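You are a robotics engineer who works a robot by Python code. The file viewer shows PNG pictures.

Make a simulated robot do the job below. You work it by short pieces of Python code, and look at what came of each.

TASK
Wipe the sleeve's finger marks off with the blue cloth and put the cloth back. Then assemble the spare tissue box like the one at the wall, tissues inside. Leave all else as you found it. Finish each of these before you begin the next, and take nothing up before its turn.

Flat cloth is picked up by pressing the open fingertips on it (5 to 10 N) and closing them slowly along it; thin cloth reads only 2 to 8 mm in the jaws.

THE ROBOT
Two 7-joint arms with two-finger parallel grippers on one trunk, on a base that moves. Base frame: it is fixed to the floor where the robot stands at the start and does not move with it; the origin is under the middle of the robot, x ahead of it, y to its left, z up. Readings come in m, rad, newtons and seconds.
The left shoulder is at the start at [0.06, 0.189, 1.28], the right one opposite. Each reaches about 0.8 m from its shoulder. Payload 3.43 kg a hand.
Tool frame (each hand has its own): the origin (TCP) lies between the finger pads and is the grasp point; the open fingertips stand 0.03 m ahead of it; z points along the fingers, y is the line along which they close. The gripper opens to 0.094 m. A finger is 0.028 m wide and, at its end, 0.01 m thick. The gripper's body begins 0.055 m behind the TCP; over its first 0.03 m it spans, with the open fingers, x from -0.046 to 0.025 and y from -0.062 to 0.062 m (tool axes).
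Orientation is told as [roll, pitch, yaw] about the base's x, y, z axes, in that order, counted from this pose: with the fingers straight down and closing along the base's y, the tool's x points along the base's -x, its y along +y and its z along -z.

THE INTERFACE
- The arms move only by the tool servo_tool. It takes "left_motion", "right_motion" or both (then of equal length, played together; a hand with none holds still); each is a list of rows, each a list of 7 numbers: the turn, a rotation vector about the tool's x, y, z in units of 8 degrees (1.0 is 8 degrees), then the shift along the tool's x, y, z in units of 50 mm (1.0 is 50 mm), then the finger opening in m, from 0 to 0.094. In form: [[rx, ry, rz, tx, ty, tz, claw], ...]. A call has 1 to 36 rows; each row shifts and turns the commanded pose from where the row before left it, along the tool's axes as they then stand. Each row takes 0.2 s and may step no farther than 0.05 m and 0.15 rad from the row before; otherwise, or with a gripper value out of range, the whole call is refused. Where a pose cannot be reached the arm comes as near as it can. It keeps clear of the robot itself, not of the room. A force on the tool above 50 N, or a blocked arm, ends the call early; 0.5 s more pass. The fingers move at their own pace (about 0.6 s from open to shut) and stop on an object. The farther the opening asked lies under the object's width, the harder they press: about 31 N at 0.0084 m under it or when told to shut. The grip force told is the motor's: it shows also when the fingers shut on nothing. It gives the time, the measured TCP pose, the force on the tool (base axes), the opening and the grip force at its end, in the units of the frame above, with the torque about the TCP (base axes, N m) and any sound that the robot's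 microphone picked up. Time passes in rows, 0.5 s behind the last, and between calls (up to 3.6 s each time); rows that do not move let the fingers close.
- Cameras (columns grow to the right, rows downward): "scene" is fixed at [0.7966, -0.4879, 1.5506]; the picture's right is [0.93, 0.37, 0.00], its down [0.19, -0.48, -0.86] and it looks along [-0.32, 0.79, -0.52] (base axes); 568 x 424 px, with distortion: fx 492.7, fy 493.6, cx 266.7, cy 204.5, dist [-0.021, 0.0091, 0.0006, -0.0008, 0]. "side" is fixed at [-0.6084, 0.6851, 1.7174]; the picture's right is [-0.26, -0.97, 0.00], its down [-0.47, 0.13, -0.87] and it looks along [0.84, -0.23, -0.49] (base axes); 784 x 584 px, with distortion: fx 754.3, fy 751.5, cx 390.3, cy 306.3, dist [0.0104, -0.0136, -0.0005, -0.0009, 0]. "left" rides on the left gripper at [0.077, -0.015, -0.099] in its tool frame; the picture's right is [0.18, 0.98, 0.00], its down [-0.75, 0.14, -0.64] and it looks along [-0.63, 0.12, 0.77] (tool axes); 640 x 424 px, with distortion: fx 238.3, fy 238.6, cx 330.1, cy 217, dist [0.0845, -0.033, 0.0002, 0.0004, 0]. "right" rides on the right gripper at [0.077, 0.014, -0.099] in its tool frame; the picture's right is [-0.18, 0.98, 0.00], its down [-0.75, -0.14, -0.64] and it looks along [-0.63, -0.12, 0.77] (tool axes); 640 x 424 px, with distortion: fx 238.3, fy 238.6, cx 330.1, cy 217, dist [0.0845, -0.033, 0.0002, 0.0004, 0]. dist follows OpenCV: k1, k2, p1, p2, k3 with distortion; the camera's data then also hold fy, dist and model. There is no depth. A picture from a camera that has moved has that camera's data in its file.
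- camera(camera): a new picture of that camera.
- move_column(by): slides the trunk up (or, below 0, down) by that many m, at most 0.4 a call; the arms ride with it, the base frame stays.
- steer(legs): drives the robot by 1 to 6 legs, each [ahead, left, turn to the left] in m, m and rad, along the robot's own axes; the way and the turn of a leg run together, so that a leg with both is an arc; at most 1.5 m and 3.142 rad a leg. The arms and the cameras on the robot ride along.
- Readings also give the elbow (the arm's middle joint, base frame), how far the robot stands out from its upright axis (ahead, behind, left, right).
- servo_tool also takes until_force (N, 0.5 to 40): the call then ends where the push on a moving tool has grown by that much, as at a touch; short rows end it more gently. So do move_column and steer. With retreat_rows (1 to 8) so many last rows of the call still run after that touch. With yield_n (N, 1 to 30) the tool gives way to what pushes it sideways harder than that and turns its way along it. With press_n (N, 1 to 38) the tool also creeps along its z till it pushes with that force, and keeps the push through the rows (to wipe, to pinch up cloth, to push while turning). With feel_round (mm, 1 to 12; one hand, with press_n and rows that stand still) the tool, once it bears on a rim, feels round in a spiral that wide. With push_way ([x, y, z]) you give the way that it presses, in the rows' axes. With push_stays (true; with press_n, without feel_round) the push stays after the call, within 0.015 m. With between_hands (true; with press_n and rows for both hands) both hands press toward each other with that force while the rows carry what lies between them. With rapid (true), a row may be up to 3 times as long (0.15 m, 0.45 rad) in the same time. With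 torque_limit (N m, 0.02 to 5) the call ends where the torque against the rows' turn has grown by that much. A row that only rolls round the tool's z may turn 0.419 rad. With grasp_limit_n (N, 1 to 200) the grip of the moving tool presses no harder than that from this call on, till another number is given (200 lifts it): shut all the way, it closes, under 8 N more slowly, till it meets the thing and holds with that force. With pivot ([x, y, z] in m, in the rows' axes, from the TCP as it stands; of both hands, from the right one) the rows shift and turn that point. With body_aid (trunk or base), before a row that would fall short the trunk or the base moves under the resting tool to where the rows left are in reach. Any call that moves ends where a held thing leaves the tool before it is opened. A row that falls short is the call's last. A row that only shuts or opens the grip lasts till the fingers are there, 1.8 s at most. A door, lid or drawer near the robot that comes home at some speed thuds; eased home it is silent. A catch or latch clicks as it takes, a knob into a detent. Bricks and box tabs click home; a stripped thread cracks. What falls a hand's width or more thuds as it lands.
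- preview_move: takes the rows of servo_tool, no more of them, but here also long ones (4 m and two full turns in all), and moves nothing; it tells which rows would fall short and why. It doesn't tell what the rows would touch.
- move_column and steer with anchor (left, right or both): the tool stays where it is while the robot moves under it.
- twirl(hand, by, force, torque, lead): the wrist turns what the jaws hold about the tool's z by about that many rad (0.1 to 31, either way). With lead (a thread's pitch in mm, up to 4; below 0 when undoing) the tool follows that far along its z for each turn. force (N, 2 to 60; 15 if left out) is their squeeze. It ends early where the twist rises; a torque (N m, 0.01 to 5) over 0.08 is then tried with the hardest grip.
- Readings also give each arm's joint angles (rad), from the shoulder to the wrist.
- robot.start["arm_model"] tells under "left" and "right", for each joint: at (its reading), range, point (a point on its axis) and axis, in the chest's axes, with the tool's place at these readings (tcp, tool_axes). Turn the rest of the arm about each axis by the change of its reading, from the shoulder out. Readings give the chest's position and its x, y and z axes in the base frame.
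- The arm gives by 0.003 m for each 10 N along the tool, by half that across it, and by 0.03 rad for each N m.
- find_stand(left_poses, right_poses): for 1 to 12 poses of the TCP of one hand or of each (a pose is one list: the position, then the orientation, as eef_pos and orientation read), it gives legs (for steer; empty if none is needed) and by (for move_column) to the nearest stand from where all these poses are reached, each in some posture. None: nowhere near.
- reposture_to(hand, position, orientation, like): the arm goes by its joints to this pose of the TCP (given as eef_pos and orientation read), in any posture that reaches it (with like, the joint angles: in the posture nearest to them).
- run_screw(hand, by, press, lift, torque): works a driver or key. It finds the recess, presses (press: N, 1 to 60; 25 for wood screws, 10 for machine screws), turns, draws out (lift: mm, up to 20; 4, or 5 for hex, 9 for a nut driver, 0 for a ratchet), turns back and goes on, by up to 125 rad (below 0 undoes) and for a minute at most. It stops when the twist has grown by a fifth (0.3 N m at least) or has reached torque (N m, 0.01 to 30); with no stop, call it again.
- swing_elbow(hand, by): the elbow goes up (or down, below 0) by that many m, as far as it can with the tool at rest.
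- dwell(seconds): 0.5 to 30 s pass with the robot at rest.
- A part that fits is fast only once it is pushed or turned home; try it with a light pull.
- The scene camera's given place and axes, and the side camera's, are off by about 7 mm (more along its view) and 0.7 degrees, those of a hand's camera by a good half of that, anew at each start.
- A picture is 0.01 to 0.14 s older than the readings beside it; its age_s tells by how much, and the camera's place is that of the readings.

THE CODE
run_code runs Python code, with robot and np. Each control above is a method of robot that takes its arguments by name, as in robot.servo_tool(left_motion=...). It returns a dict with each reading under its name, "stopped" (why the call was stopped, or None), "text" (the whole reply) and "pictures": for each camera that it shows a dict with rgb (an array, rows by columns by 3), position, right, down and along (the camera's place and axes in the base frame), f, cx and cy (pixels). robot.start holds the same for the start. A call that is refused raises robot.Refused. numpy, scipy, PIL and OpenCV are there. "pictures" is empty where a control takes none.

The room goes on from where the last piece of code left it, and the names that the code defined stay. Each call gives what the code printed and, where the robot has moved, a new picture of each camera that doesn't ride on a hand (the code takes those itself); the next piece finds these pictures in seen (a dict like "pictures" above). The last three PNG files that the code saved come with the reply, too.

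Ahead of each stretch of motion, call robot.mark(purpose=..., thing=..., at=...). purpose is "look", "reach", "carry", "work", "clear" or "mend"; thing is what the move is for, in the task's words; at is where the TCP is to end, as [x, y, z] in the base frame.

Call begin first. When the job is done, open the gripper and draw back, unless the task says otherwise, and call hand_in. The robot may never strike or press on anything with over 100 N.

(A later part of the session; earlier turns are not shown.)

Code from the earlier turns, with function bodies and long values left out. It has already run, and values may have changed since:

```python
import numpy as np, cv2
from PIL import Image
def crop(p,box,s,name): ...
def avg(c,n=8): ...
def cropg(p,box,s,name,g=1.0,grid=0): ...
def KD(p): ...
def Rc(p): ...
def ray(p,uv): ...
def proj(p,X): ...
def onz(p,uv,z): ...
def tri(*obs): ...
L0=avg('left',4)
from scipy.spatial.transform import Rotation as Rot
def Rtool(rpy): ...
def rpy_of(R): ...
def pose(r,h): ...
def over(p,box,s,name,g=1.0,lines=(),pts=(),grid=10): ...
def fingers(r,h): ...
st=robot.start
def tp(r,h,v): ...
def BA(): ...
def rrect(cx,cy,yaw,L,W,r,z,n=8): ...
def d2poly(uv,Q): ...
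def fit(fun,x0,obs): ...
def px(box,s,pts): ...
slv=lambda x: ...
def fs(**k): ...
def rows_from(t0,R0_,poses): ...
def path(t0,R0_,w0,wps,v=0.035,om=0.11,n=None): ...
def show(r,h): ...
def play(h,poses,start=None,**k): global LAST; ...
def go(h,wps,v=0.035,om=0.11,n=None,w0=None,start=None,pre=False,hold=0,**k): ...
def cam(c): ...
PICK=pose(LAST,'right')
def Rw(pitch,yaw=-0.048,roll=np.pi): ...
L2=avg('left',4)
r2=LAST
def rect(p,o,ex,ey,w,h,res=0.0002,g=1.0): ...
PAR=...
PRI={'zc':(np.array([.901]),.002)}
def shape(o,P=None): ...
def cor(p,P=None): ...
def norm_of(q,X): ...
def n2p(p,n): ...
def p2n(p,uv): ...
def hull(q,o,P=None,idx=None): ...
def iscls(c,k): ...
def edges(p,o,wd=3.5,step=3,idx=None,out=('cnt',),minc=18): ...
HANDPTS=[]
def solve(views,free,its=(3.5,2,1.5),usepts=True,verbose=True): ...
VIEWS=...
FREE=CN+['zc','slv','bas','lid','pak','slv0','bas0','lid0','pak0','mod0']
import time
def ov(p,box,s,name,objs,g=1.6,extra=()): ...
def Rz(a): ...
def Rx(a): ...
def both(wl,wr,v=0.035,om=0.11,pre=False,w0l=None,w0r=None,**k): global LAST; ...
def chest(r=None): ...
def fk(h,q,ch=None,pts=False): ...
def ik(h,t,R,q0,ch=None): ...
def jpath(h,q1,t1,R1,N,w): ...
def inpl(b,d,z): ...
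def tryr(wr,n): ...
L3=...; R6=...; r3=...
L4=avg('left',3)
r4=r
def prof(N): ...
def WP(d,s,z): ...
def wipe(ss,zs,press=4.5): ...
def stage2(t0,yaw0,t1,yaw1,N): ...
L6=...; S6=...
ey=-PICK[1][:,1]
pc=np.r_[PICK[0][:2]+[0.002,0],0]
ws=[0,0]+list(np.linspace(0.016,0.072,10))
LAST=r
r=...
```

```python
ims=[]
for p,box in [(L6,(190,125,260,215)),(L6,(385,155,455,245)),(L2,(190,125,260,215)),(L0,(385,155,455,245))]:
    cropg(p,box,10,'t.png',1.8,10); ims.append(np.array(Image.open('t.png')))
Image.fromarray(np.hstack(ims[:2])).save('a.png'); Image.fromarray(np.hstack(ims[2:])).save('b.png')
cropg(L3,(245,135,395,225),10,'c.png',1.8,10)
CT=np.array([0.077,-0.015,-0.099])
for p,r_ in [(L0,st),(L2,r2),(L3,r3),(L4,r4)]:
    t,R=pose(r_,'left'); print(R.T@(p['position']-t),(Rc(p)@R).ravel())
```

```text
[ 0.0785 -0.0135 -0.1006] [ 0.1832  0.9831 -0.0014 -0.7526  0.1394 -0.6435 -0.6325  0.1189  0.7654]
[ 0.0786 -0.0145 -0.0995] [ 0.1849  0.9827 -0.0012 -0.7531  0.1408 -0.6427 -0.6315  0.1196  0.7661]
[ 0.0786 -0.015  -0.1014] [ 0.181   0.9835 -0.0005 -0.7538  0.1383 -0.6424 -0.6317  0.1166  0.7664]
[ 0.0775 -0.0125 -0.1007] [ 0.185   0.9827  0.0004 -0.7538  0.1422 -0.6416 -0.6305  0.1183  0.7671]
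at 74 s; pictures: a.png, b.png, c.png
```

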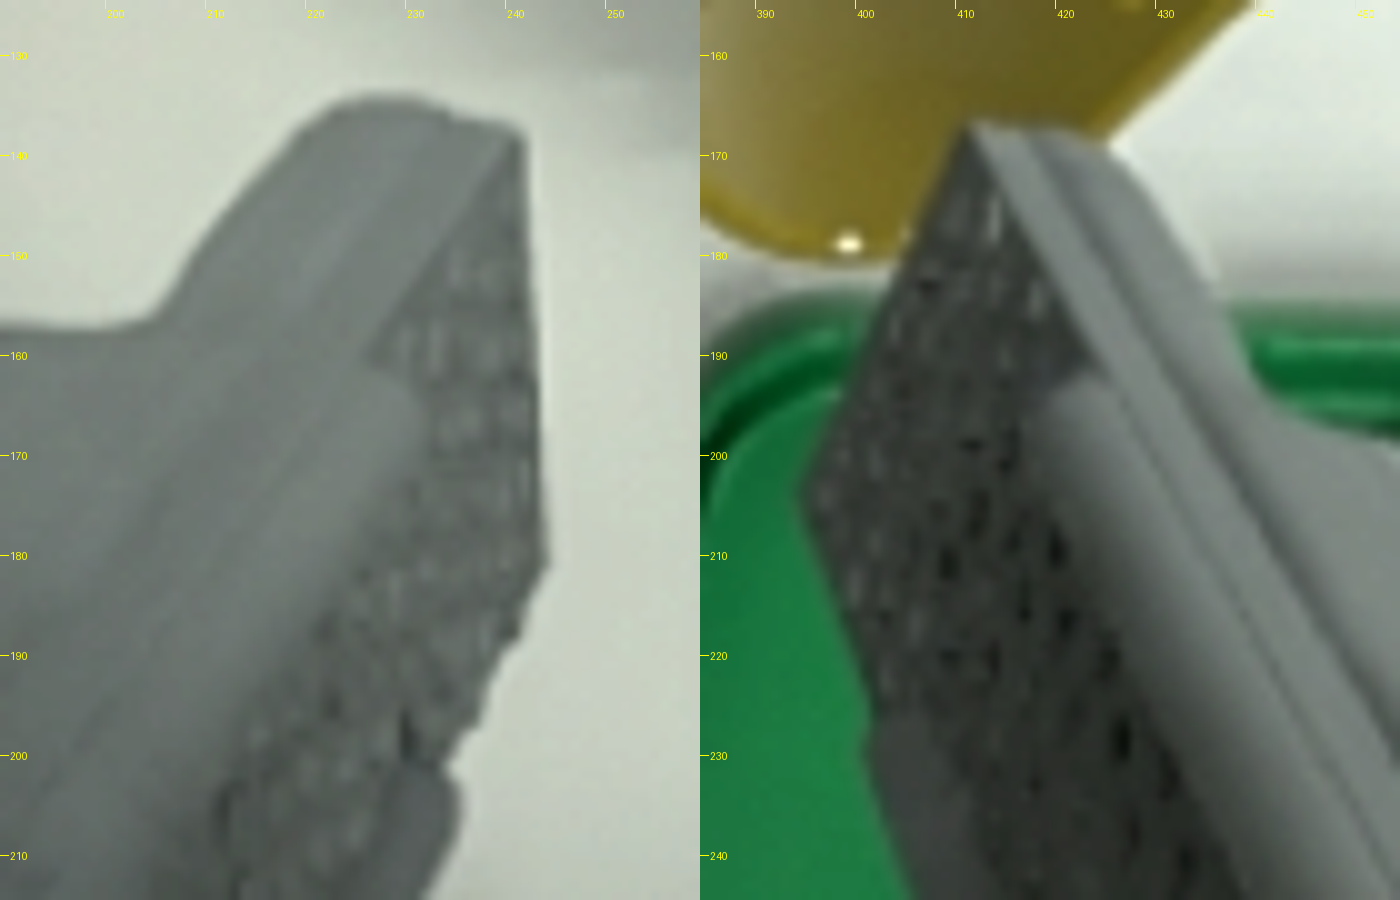

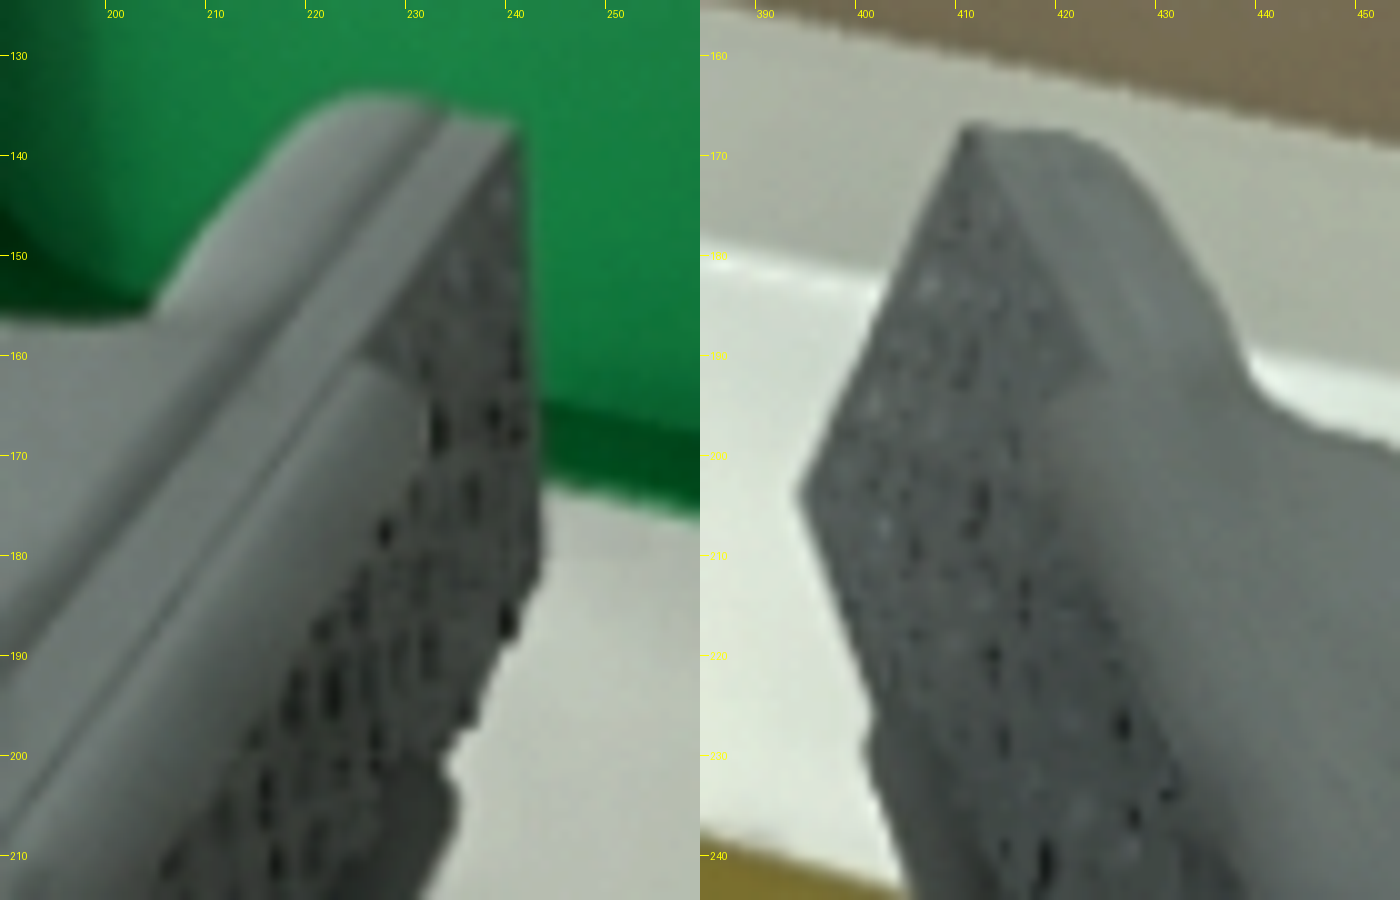

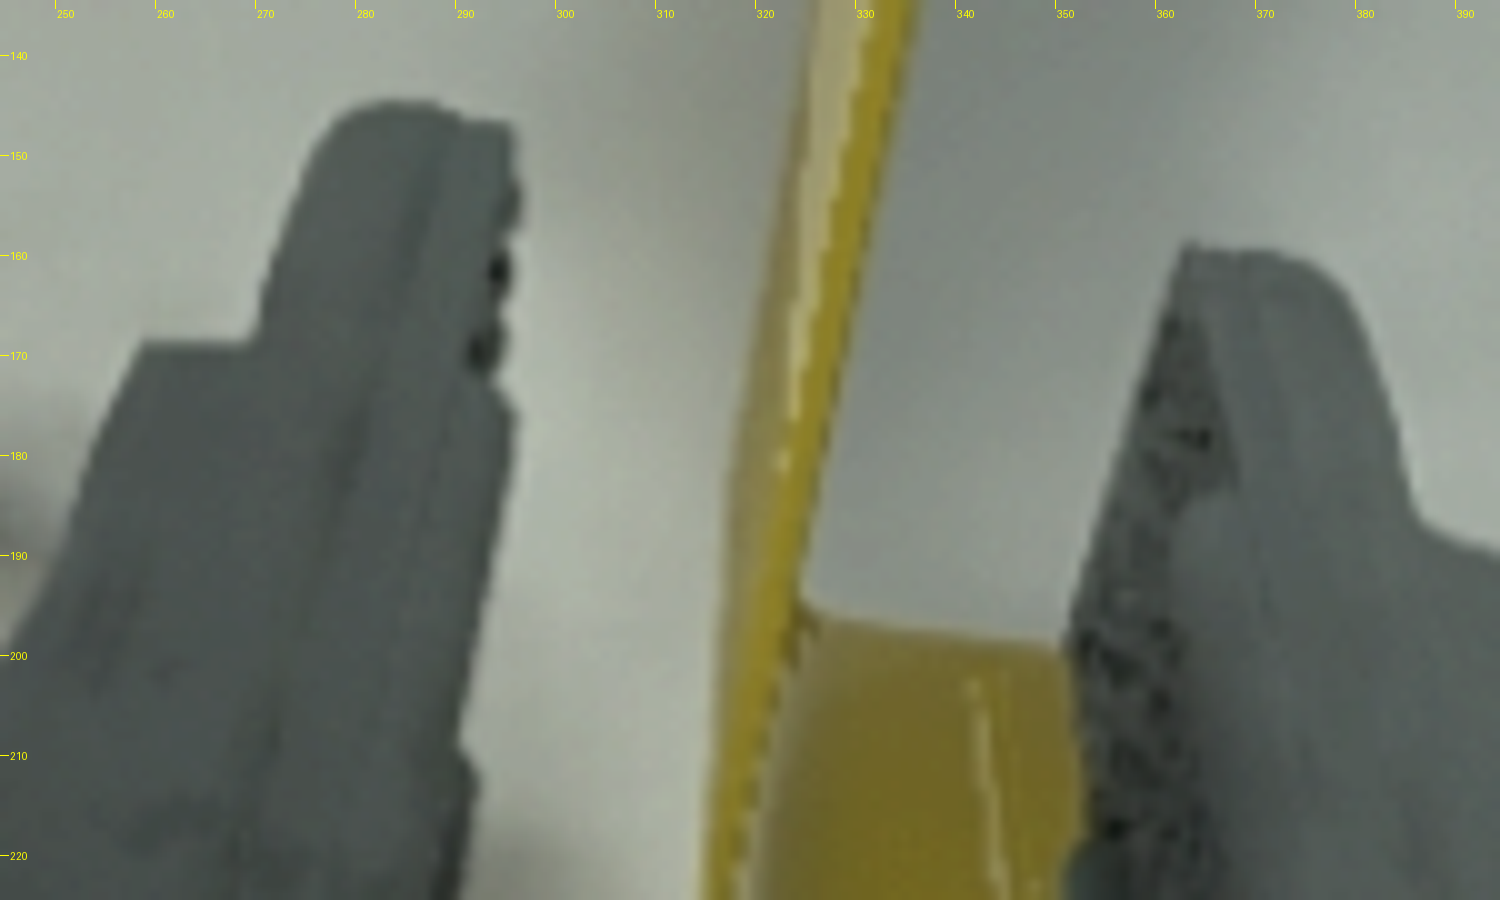

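```python
RCT=np.array([[0.1836,0.983,0],[-0.7535,0.1407,-0.6423],[-0.6314,0.1179,0.7665]]); U,_,Vt=np.linalg.svd(RCT); RCT=U@Vt
LT={k:v for k,v in L0.items() if k!='id'}; LT['position']=CT; LT['right'],LT['down'],LT['along']=RCT
FP=[(.094,-1,1,(241.7,137.0)),(.094,-1,-1,(244.2,181.5)),(.094,1,1,(410.7,166.5)),(.094,1,-1,(394,204)),(.0363,-1,1,(295.7,146.7)),(.0363,1,1,(362.8,158.7)),(.0363,1,-1,(351,199))]
PAR['fin']=np.array([.014,0,.03]); PRI['fin']=(PAR['fin'].copy(),np.array([.001,.001,.0005]))
def hp(P):
    a,y0,z0=P['fin']; X=np.array([[sx*a,sy*(w/2+y0),z0] for w,sy,sx,_ in FP])
    return ((proj(cor(LT,P),X)-np.array([f[3] for f in FP]))/0.4).ravel()
HANDPTS[:]=[hp]; print(hp(PAR)*.4)
PAR['slv2']=PAR['slv1'].copy()
VIEWS2=VIEWS+[(L3,'slv0'),(L3,'bas0'),(L3,'lid0'),(L6,'slv2'),(L6,'bas0'),(L6,'mod0'),(S6,'slv2'),(R6,'slv0'),(R6,'mod0'),(R6,'pak0')]
NP=['n'+i for i in ('L0','R0','R1','R3','L1','L2','R4','R5','L3','L6','R6')]
t0=time.time(); E=solve(VIEWS2,FREE+['fin','slv2']+NP,its=(3,1.5)); print(time.time()-t0); print(hp(PAR)*.4)
```

```text
[ 7.7778  0.9452  7.0227  1.0188  4.5883  0.6147  3.4183  1.0215  7.9653
  1.2809  4.3104  0.4181  3.7404 -0.4103]
[('S', 'slv0', 46, 0.11, 0.18), ('S', 'bas0', 26, 0.03, 0.09), ('S', 'mod0', 25, 0.25, 0.29), ('S', 'lid0', 22, -0.28, 0.36), ('S', 'pak0', 50, 0.05, 0.21), ('D', 'slv0', 74, 0.09, 0.26), ('D', 'bas0', 84, 0.11, 0.14), ('D', 'mod0', 36, 0.17, 0.19), ('D', 'lid0', 31, -0.5, 1.07), ('D', 'pak0', 34, 0.02, 0.13), ('L0', 'slv0', 25, -0.25, 0.25), ('L0', 'bas0', 31, -0.01, 0.15), ('L1', 'slv0', 88, 0.04, 0.11), ('L1', 'bas0', 125, 0.08, 0.14), ('L2', 'slv0', 68, -0.1, 0.15), ('L2', 'bas0', 129, -0.1, 0.16), ('R3', 'slv0', 64, -0.09, 0.2), ('R3', 'pak0', 97, -0.04, 0.22), ('R4', 'slv0', 26, 0.21, 0.21), ('R4', 'bas0',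 20, -0.15, 0.31), ('R4', 'mod0', 8, 0.15, 0.33), ('R4', 'lid0', 9, 0.24, 0.28), ('R4', 'pak0', 71, 0.04, 0.11), ('R5', 'slv0', 28, -0.14, 0.17), ('R5', 'bas0', 28, 0.03, 0.21), ('R5', 'mod0', 39, -0.26, 0.29), ('R5', 'lid0', 68, 0.09, 0.22), ('R5', 'pak0', 93, 0.0, 0.08), ('L3', 'slv0', 149, -0.02, 0.07), ('L3', 'lid0', 36, -0.65, 0.65), ('L6', 'slv2', 135, -0.01, 0.06), ('L6', 'bas0', 25, -0.08, 0.11), ('S6', 'slv2', 56, -0.04, 0.21), ('R6', 'slv0', 46, 0.08, 0.17), ('R6', 'mod0', 27, 0.32, 0.32), ('R6', 'pak0', 16, 0.19, 0.25)]
scene [-0.006  -0.0028  0.0256  0.0049  0.0028 -0.0128] +- [0.0015 0.0018 0.0015 0.0022 0.0017 0.0021]
side [ 0.0025 -0.0033 -0.0032  0.001  -0.0005  0.0016] +- [0.0014 0.0018 0.0012 0.0026 0.0021 0.0019]
left [-0.0024  0.0005 -0.0011  0.0033  0.0033  0.005 ] +- [0.0016 0.0013 0.0012 0.0002 0.0004 0.0006]
right [-0.0053  0.001   0.0027 -0.0015 -0.0014 -0.0061] +- [0.0014 0.0012 0.0013 0.0006 0.0007 0.0007]
zc [0.9035] +- [0.0007]
slv [0.1792 0.1195 0.0218 0.0704 0.0026] +- [0.0005 0.0004 0.0003 0.0004 0.0003]
bas [0.1748 0.1146 0.0212 0.0135 0.0044 0.0196 0.0019] +- [0.0006 0.0006 0.0007 0.0006 0.001  0.0009 0.0003]
lid [0.1684 0.1091 0.0199 0.0048 0.092  0.029 ] +- [0.0014 0.0007 0.0017 0.0008 0.003  0.003 ]
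pak [0.1469 0.0886 0.0554] +- [0.0006 0.0005 0.0005]
slv0 [ 0.6624  0.6141 -0.1608] +- [0.0005 0.0004 0.0023]
bas0 [0.5895 0.8469 1.4251] +- [0.0005 0.0004 0.0024]
lid0 [0.8842 0.8775 1.6403] +- [0.0007 0.0009 0.0061]
pak0 [ 0.7897  0.4237 -0.5854] +- [0.0006 0.0005 0.0026]
mod0 [0.9785 0.5846 1.5197] +- [0.0007 0.0006 0.0065]
fin [0.014  0.0011 0.0298] +- [0.0001 0.0002 0.0004]
slv2 [0.6592 0.6151 2.4553] +- [0.0005 0.0005 0.0027]
nL0 [ 0.     -0.0003 -0.0006 -0.0001  0.     -0.0004] +- [0.0012 0.0011 0.0012 0.0005 0.0004 0.0005]
nR0 [-0.0005 -0.001   0.      0.     -0.0002 -0.0001] +- [0.0014 0.0013 0.0013 0.0005 0.0005 0.0005]
nR1 [-0.0002  0.0006  0.0004 -0.0004 -0.     -0.0002] +- [0.0015 0.0014 0.0015 0.0004 0.0005 0.0005]
nR3 [ 0.0002  0.0004  0.      0.0001  0.0001 -0.0001] +- [0.0012 0.0011 0.0012 0.0005 0.0005 0.0005]
nL1 [ 0.0014 -0.0008 -0.0007  0.0004  0.0004  0.0003] +- [0.0012 0.0011 0.0011 0.0004 0.0004 0.0004]
nL2 [-0.0003  0.0013  0.0002 -0.0005 -0.0001 -0.0002] +- [0.0013 0.0011 0.0011 0.0004 0.0004 0.0004]
nR4 [ 0.0007 -0.001   0.      0.0004  0.      0.0004] +- [0.0011 0.0011 0.0011 0.0004 0.0004 0.0004]
nR5 [ 0.0006  0.0015  0.0007 -0.0007  0.0003  0.    ] +- [0.0011 0.0011 0.001  0.0004 0.0004 0.0004]
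nL3 [-0.0006  0.0003  0.0018  0.0002  0.0002  0.0008] +- [0.0012 0.0013 0.0013 0.0004 0.0004 0.0004]
nL6 [-0.0002 -0.0007 -0.0001  0.0002  0.     -0.0004] +- [0.0013 0.0013 0.0014 0.0004 0.0004 0.0004]
nR6 [-0.0016 -0.0003 -0.0011  0.0005 -0.0002 -0.0001] +- [0.0012 0.0012 0.0013 0.0004 0.0005 0.0005]
53.72321081161499
[-0.1586 -0.216   0.0885  0.0482  0.1193  0.1344 -0.3589  0.5815  0.1208
  0.1622  0.0499 -0.036   0.1053 -0.8385]
at 74 s; pictures: none, as the robot has not moved
```

```python
def ptool(p):
    R=Rc(p); U,_,Vt=np.linalg.svd(R); Rt=(U@Vt).T@RCT; return np.array(p['position'])-Rt@CT,Rt
BIAS=np.array([-0.0011,0.0010,0.0015])
def lpose(p=None):
    a,A=ptool(p or cam('left')); b,B=pose(LAST,'left')
    return (a+b+BIAS)/2,Rot.from_matrix([A,B]).mean().as_matrix()
CMD=lpose()
def lgo(wps,pre=False,**k):
    global CMD
    r=go('left',wps,start=CMD,pre=pre,**k)
    if pre: return
    m=lpose()
    if r['stopped']: CMD=(m[0],wps[-1][1])
    else:
        CMD=(np.array(wps[-1][0],float),wps[-1][1]); print('   meas-cmd',(m[0]-CMD[0])*1000,Rot.from_matrix(m[1]@CMD[1].T).as_rotvec())
    return r
def lshot(i,n=4):
    p=avg('left',n); p['id']=i; return p
pk=PAR['pak0']; TH=0.17; RPK=Rw(TH,pk[2],0); ek=np.array([np.cos(pk[2]),np.sin(pk[2]),0])
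GP=np.r_[pk[:2],0.9605]-0.003*ek
bs=PAR['bas0']; YB=bs[2]-np.pi; RPB=Rw(TH,YB,0); eb=np.array([np.cos(YB),np.sin(YB),0]); BP=np.r_[bs[:2],0.963]-0.003*eb
w1=[(GP+[-0.01,0.03,0.09],RPK,.094),(GP+[0,0,0.048],RPK,.094)]
lgo(w1+[(GP,RPK,.094),(GP+[0,0,.11],RPK,.094),(BP+[0,0,.11],RPB,.094),(BP,RPB,.094)],pre=True,v=0.06,om=0.2)
```

```text
25 every row is in reach
at 74 s; pictures: scene, side
```

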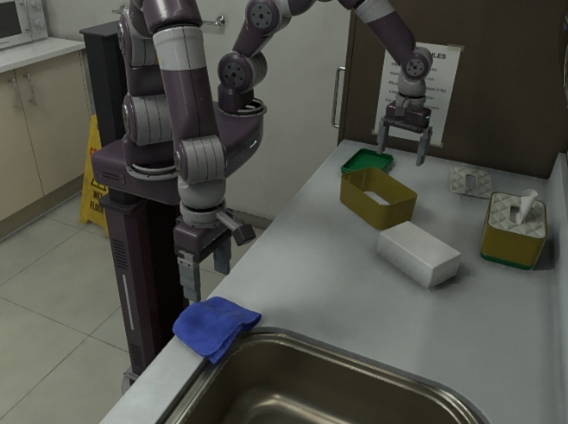

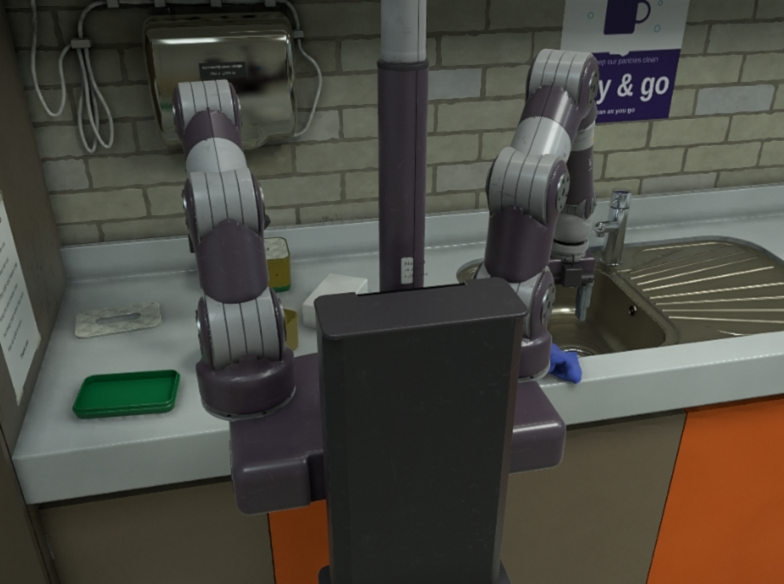

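```python
robot.mark(purpose='reach',thing='tissues',at=GP.tolist())
r=lgo(w1,om=0.13)
L7=lshot('L7'); PAR['pak1']=PAR['pak0'].copy(); PRI['pak1']=(PAR['pak0'].copy(),np.array([.003,.003,.02]))
solve([(L7,'pak1')],['pak1'],usepts=False)
t,R=ptool(L7); print('pack top centre in tool',R.T@(np.r_[PAR['pak1'][:2],.959]-t),rpy_of(R))
def fing(p,w):
    t,R=ptool(p); return [np.array([[-.014,s*w/2,.03],[.014,s*w/2,.03],[.014,s*(w/2+.01),.03],[-.014,s*(w/2+.01),.03],[-.014,s*w/2,.03]])@R.T+t for s in(-1,1)]
ov(L7,(0,0,640,424),2,'a.png',['pak1'],g=1.2,extra=fing(L7,.094))
```

```text
left t 79.0 pos [0.7876, 0.4241, 1.0069] rpy [-0.001, -0.166, -0.587] F [0.1, 0.7, 0.5] M [0.01, 0.03, 0.01] w 0.0939 g 0.1 q [-0.351, 0.915, 0.232, 1.021, 0.044, 0.808, -0.216] stop None
    {"left joints allow a turn about the tool's z of": [2.793, -3.142]}
   meas-cmd [-0.1153  0.3003  0.3248] [ 0.0017  0.0033 -0.0018]
[('L7', 'pak1', 104, 0.06, 0.13)]
pak1 [ 0.7903  0.4242 -0.591 ] +- [0.0002 0.0002 0.002 ]
pack top centre in tool [ 0.0051 -0.0002  0.0501] [ 0.0003 -0.1667 -0.5873]
at 79 s; pictures: scene, side, a.png
```

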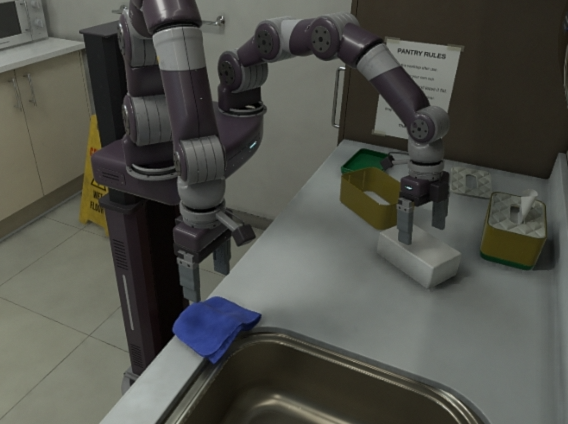

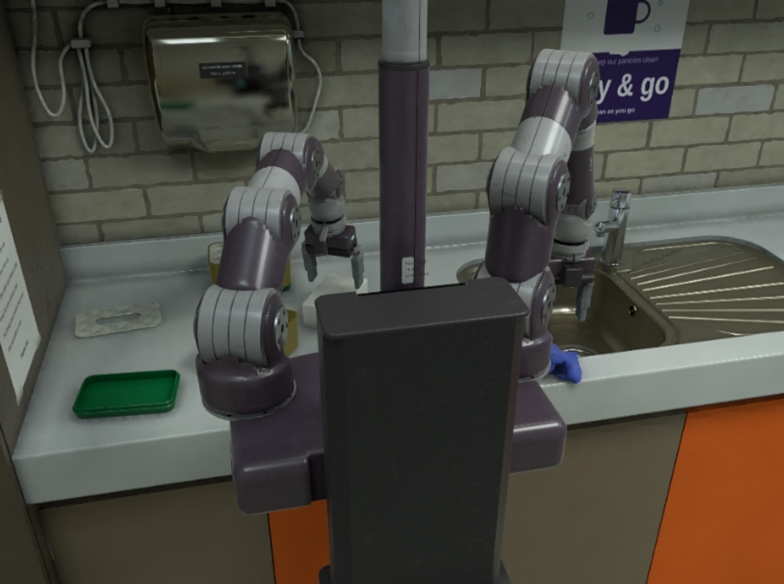

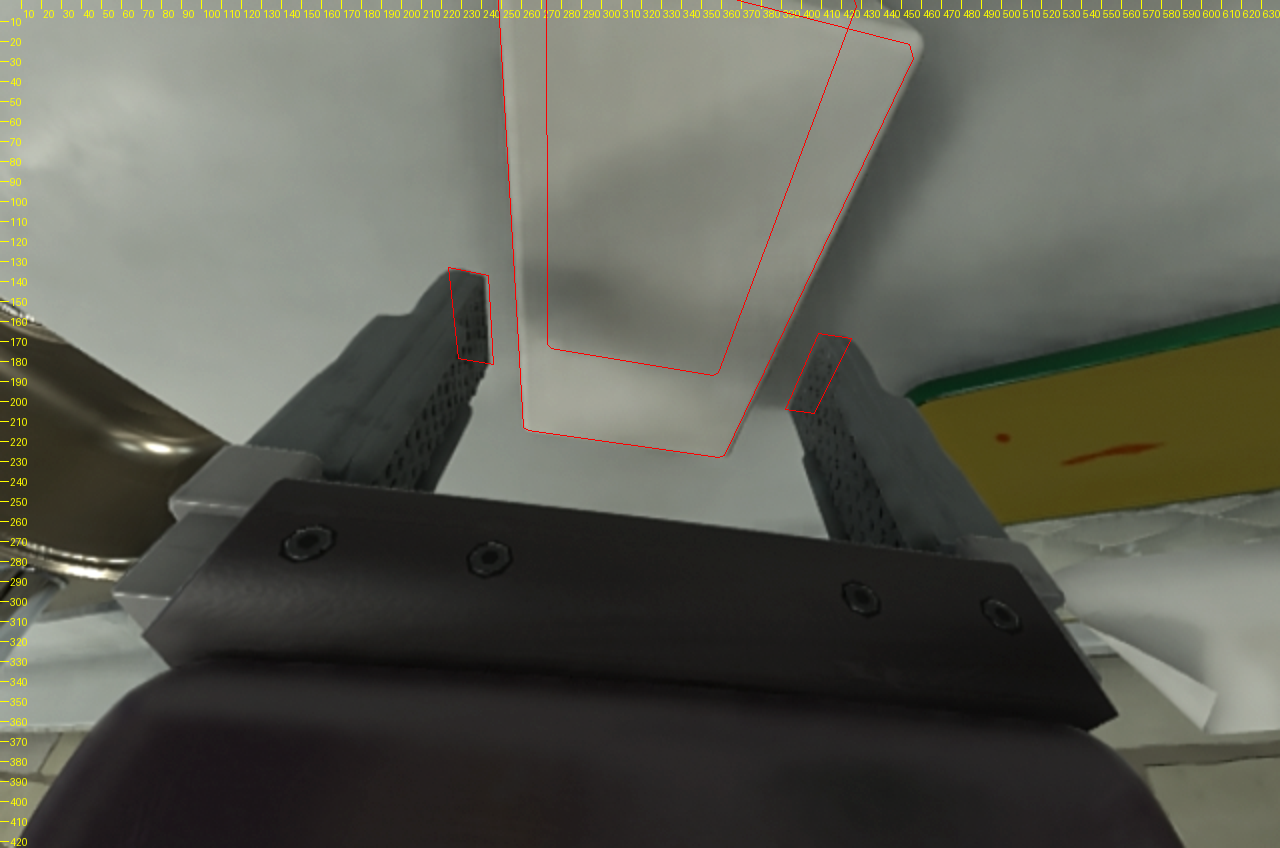

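```python
GP=GP+0.0003*RPK[:,1]
r=lgo([(GP,RPK,.094)],v=0.008,until_force=4)
if not r['stopped']:
    r=robot.servo_tool(left_motion=[[0,0,0,0,0,0,0]]*2,grasp_limit_n=16); LAST=r; show(r,'left')
L8=lshot('L8'); PAR['pak2']=PAR['pak1'].copy()
ov(L8,(0,0,640,424),2,'a.png',['pak2'],g=1.2,extra=fing(L8,r['left_width'])); GPm=lpose(L8); print(GPm[0],rpy_of(GPm[1]))
```

```text
left t 81.8 pos [0.7893, 0.4247, 0.9633] rpy [-0.001, -0.166, -0.587] F [-0.5, -1.2, -0.7] M [0.04, -0.06, 0.01] w 0.0939 g 0.1 q [-0.349, 0.995, 0.255, 0.988, 0.047, 0.74, -0.222] stop stopped in row 9 (left hand): the force on the tool changed by as much as was asked; the commanded pose now lies on the row's line, as far along as the tool got
    {"left joints allow a turn about the tool's z of": [2.793, -3.142], 'stopped in row 9 (left hand)': "the force on the tool changed by as much as was asked; the commanded pose now lies on the row's line, as far along as the tool got"}
[0.7878 0.4261 0.9648] [ 0.0003 -0.1656 -0.5871]
at 82 s; pictures: scene, side, a.png
```

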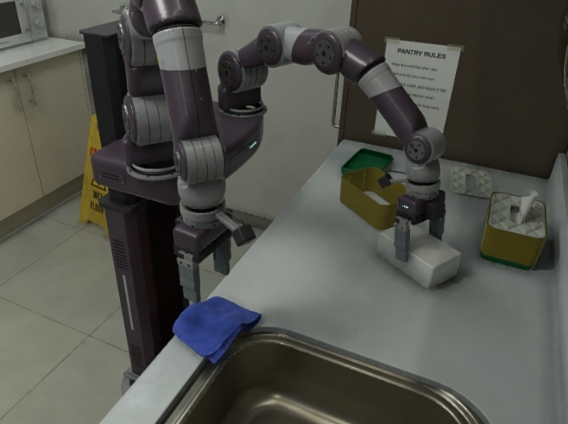

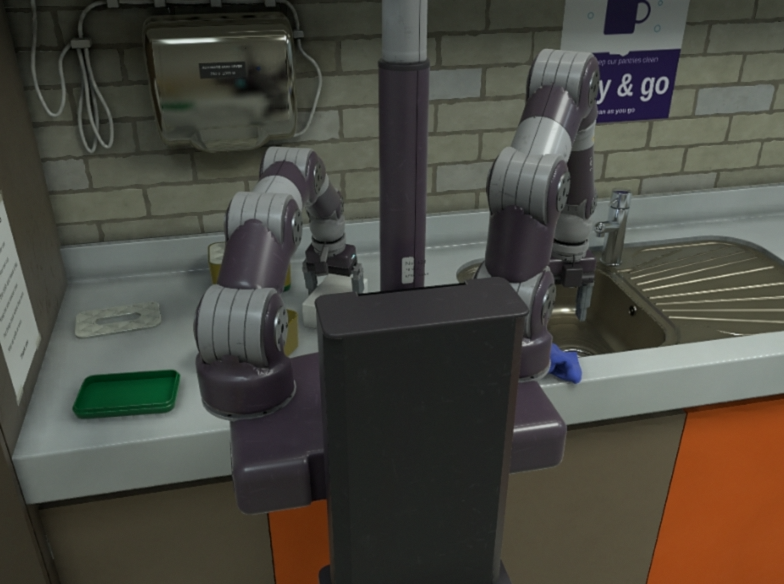

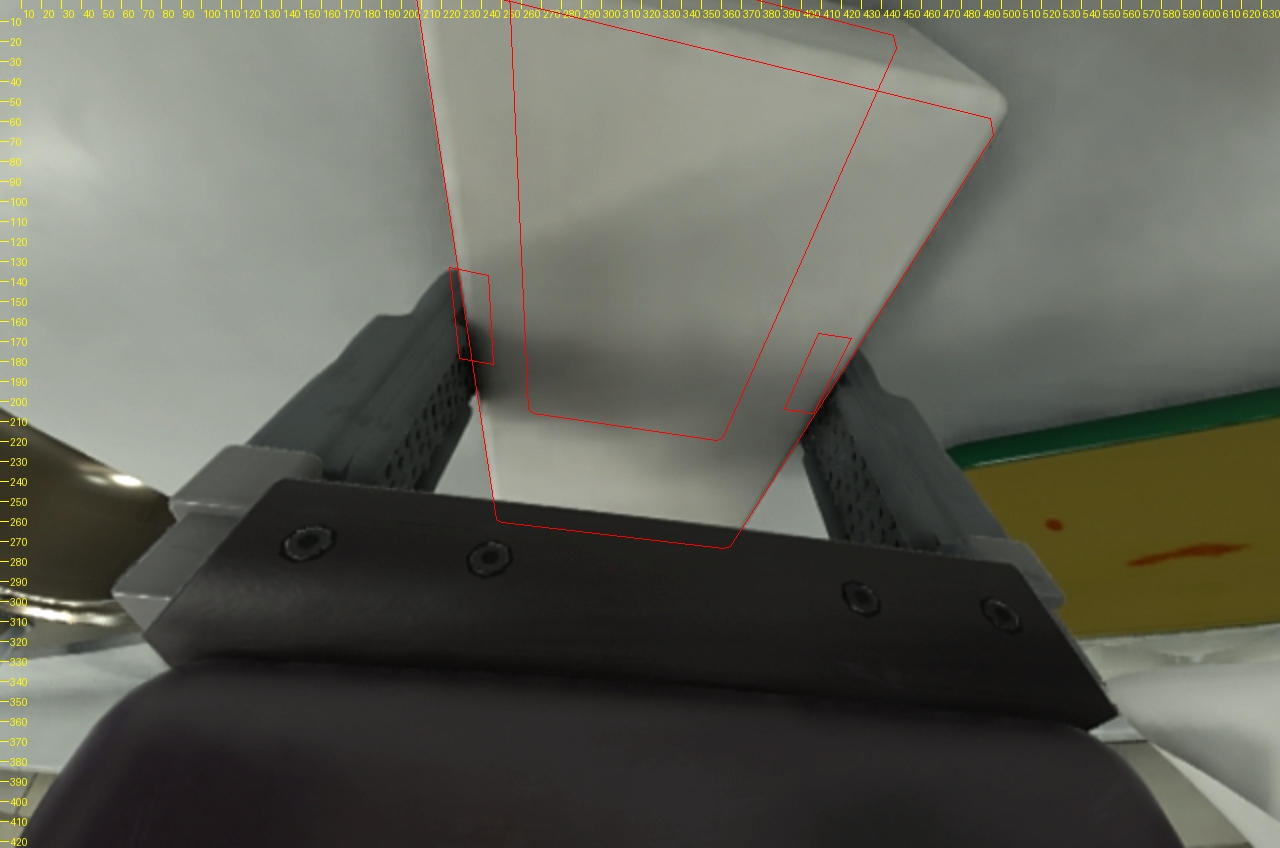

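```python
q=cor(LT)
def onplane(q,uv,ax,val):
    o,v=ray(q,uv); return o+v*(val-o[ax])/v[ax]
print(onplane(q,(225,160),0,.014),onplane(q,(424.5,191),0,.014),onplane(q,(232,166),0,.013),onplane(q,(418,196),0,.013),onplane(q,(233.5,200.5),0,-.014),onplane(q,(235.5,205),0,-.013))
q=cor(L8)
for uv in [(503,52),(400,20),(446,10)]: print(onz(q,uv,.958),onz(q,uv,.9035))
print(shape('pak1')[0]); print(onz(cor(L7),(461,19),.958),onz(cor(L7),(364,227),.958),onz(cor(L7),(262,214),.958))
```

```text
[ 0.014  -0.048   0.0029] [0.014  0.0484 0.0044] [ 0.013  -0.0444  0.0005] [0.013  0.0443 0.0004] [-0.014  -0.0485  0.0099] [-0.013  -0.046   0.0051]
[0.7523 0.5027 0.958 ] [0.7783 0.5248 0.9035]
[0.7318 0.4752 0.958 ] [0.7454 0.4809 0.9035]
[0.7347 0.4873 0.958 ] [0.7502 0.5003 0.9035]
[[0.8749 0.4184 0.9588]
 [0.8743 0.4212 0.9588]
 [0.7557 0.5008 0.9588]
 [0.7529 0.5002 0.9588]
 [0.7057 0.4299 0.9588]
 [0.7063 0.4272 0.9588]
 [0.8249 0.3476 0.9588]
 [0.8277 0.3481 0.9588]
 [0.8749 0.4184 0.9588]]
[0.7533 0.503  0.958 ] [0.8756 0.423  0.958 ] [0.8267 0.3466 0.958 ]
at 82 s; pictures: none, as the robot has not moved
```

```python
r=lgo([(CMD[0]+[0,0,.003],RPK,.094)],n=1)
r=robot.servo_tool(left_motion=[[0,0,0,0,0,0,0]]*2,grasp_limit_n=18); LAST=r; show(r,'left')
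L9=lshot('L9'); GPm=lpose(L9)
PAR['pak']=np.array([.149,.09,.055]); PAR['pak2']=np.array([.7895,.4248,-.587]); PRI['pak2']=(PAR['pak2'].copy(),np.array([.002,.002,.02]))
solve([(L9,'pak2')],['pak2'],usepts=False)
t,R=ptool(L9); PKT=R.T@(np.r_[PAR['pak2'][:2],.9035]-t); print('pack bottom centre in tool',PKT)
if r['left_width']>0.08:
    BP=np.r_[bs[:2],.9035+.003]-RPB@PKT
    robot.mark(purpose='carry',thing='tissues into the green base',at=BP.tolist())
    g=CMD[0]
    r=lgo([(g+[-.005,.005,.075],RPK,0),(np.array([.72,.60,1.075]),Rw(TH,-1.1,0),0),(BP+[.01,-.03,.10],RPB,0),(BP+[0,0,.035],RPB,0)])
    L10=lshot('L10'); S7=avg('scene',3); S7['id']='S7'; D7=avg('side',3); D7['id']='D7'
    t,R=ptool(L10); c=t+R@PKT; PAR['pak3']=np.r_[c[:2],YB,c[2]-.9035]
    ov(L10,(0,0,640,424),2,'a.png',['pak3','bas0'],g=1.2); ov(D7,(40,300,220,440),6,'b.png',['pak3','bas0'],g=1.4); ov(S7,(320,100,430,200),9,'c.png',['pak3','bas0'],g=1.4)
```

```text
left t 82.4 pos [0.7883, 0.4249, 0.9675] rpy [-0.001, -0.166, -0.587] F [-0.6, -0.3, 0.7] M [-0.03, 0.02, 0.0] w 0.0939 g 0.0 q [-0.351, 0.986, 0.255, 0.993, 0.045, 0.742, -0.22] stop None
    {"left joints allow a turn about the tool's z of": [2.793, -3.142]}
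   meas-cmd [-0.1969  0.0748  0.7645] [ 0.0024  0.004  -0.0017]
left t 83.5 pos [0.7889, 0.4249, 0.9671] rpy [-0.002, -0.167, -0.587] F [-0.5, 0.6, 0.6] M [0.14, 0.07, -0.01] w 0.0913 g 18.0 q [-0.347, 0.983, 0.257, 0.997, 0.051, 0.738, -0.227] stop None
    {'left_mean force': [-0.09, -0.1, 0.23], 'right_mean force': [-0.15, 0.17, -0.21], "left joints allow a turn about the tool's z of": [2.793, -3.142]}
[('L9', 'pak2', 56, -0.01, 0.08)]
pak2 [ 0.7899  0.4253 -0.5919] +- [0.0004 0.0002 0.0019]
pack bottom centre in tool [0.0073 0.0001 0.0639]
left t 88.1 pos [0.5916, 0.8499, 1.0032] rpy [0.0, -0.167, -1.718] F [0.3, -0.3, -0.6] M [0.04, 0.01, -0.01] w 0.0913 g 17.9 q [0.672, 0.426, 0.552, 1.559, 0.18, 0.728, -2.484] stop None
    {"left joints allow a turn about the tool's z of": [0.524, -5.411]}
   meas-cmd [ 0.5132  0.4693 -1.3413] [ 0.0041 -0.0005 -0.0015]
at 88 s; pictures: scene, side, a.png, b.png, c.png
```

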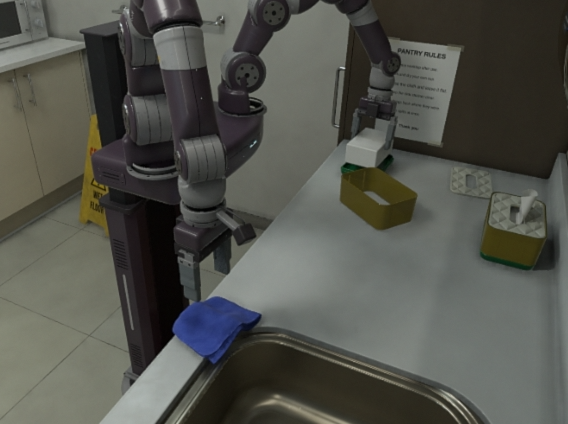

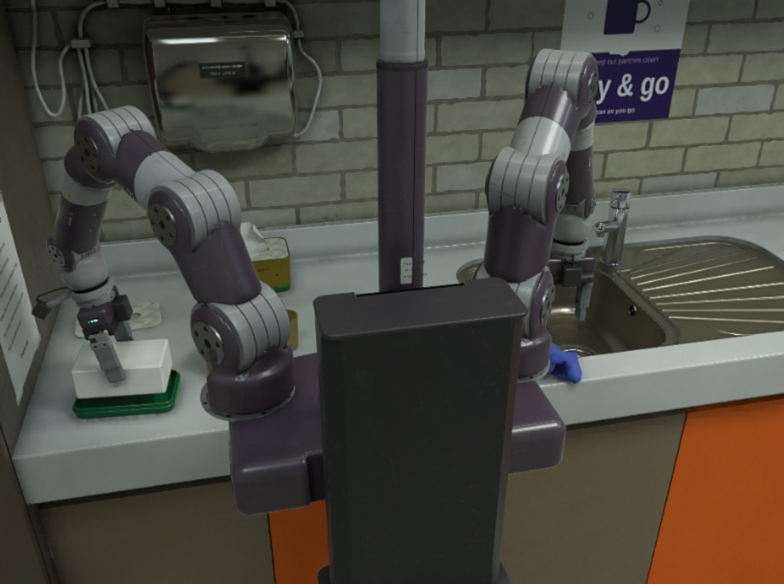

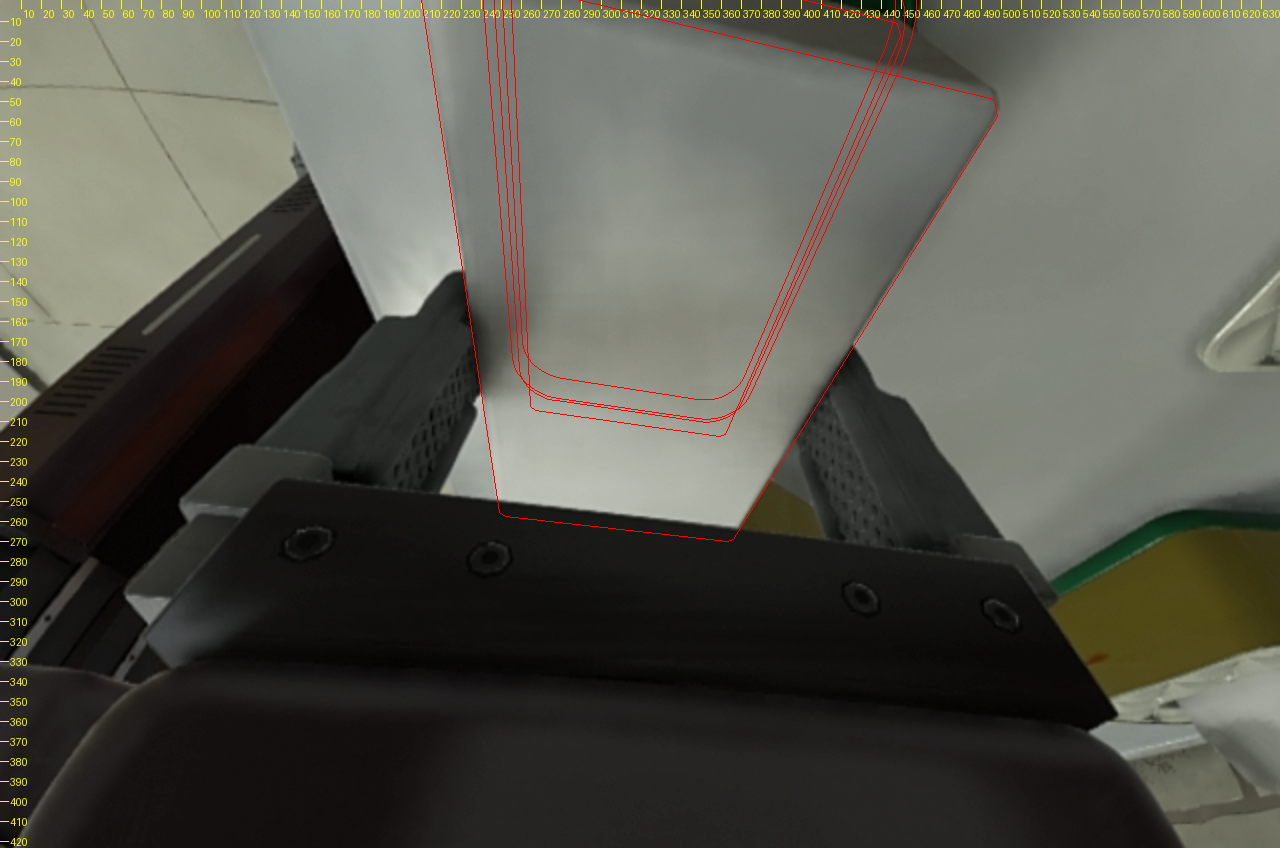

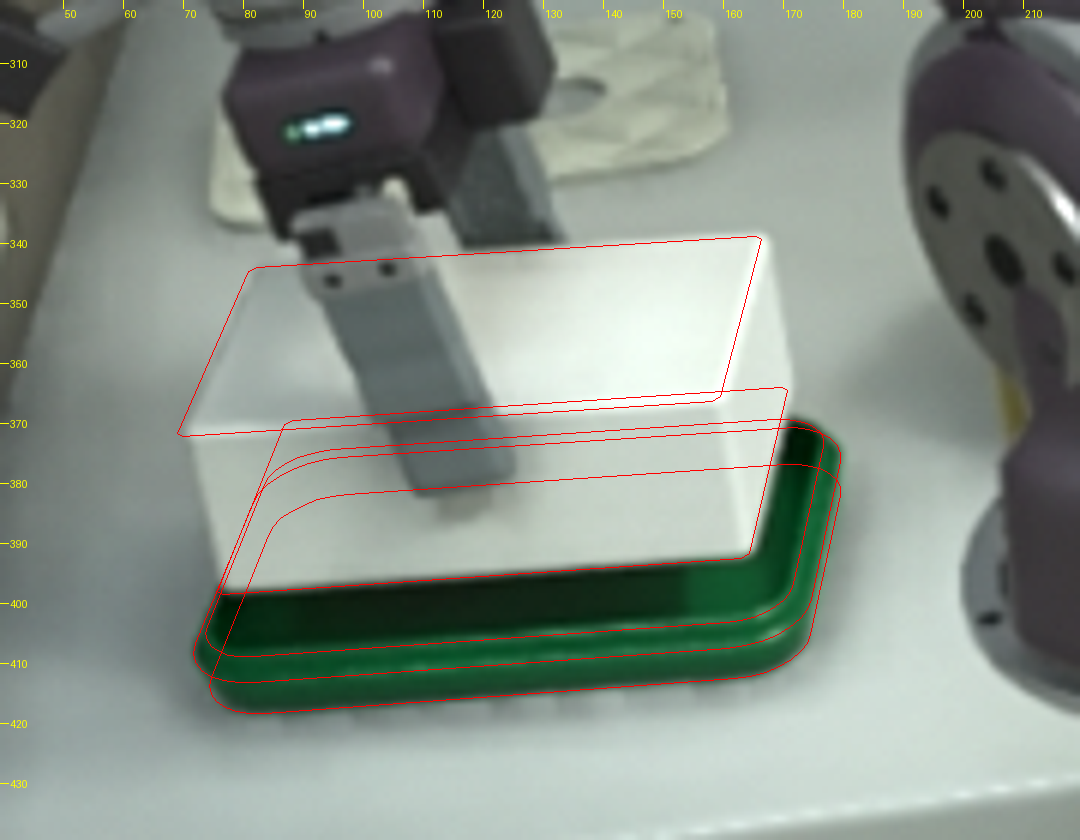

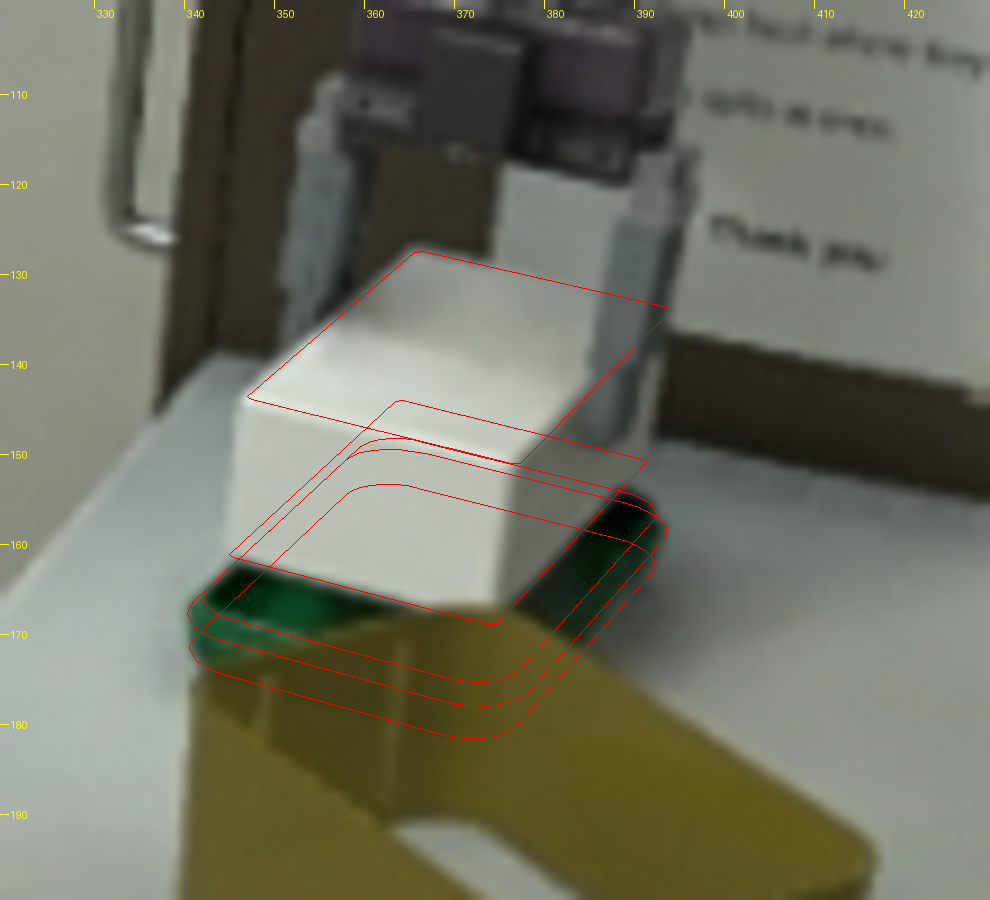

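```python
r=lgo([(BP+[-.0005,0,-0.005],RPB,0)],v=0.005,until_force=3)
print('z vs expected',CMD[0]-BP)
if CMD[0][2]-BP[2]<0.005:
    robot.mark(purpose='clear',thing='tissues',at=(BP+[0,0,.06]).tolist())
    r=robot.servo_tool(left_motion=[[0,0,0,0,0,0,.094]]*2); LAST=r; show(r,'left')
ov(cam('side'),(40,300,220,440),6,'b.png',['bas0'],g=1.4); ov(cam('left'),(0,0,640,424),2,'a.png',[],g=1.4)
```

```text
left t 90.7 pos [0.5915, 0.8486, 0.9702] rpy [0.002, -0.167, -1.72] F [0.8, -0.3, 0.1] M [-0.02, 0.0, -0.01] w 0.0913 g 18.1 q [0.672, 0.492, 0.585, 1.532, 0.197, 0.656, -2.506] stop stopped in row 11 (left hand): the force on the tool changed by as much as was asked; the commanded pose now lies on the row's line, as far along as the tool got
    {"left joints allow a turn about the tool's z of": [0.524, -5.411], 'stopped in row 11 (left hand)': "the force on the tool changed by as much as was asked; the commanded pose now lies on the row's line, as far along as the tool got"}
z vs expected [ 0.0012 -0.0009  0.0005]
left t 91.3 pos [0.5905, 0.8479, 0.9704] rpy [0.0, -0.167, -1.718] F [0.6, 0.5, -0.3] M [0.03, 0.05, -0.01] w 0.094 g 0.0 q [0.672, 0.489, 0.586, 1.536, 0.197, 0.654, -2.506] stop None
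    {'left_mean force': [0.04, 0.18, -0.21], 'right_mean force': [0.21, -0.5, 0.26], "left joints allow a turn about the tool's z of": [0.524, -5.411]}
at 91 s; pictures: scene, side, b.png, a.png
```

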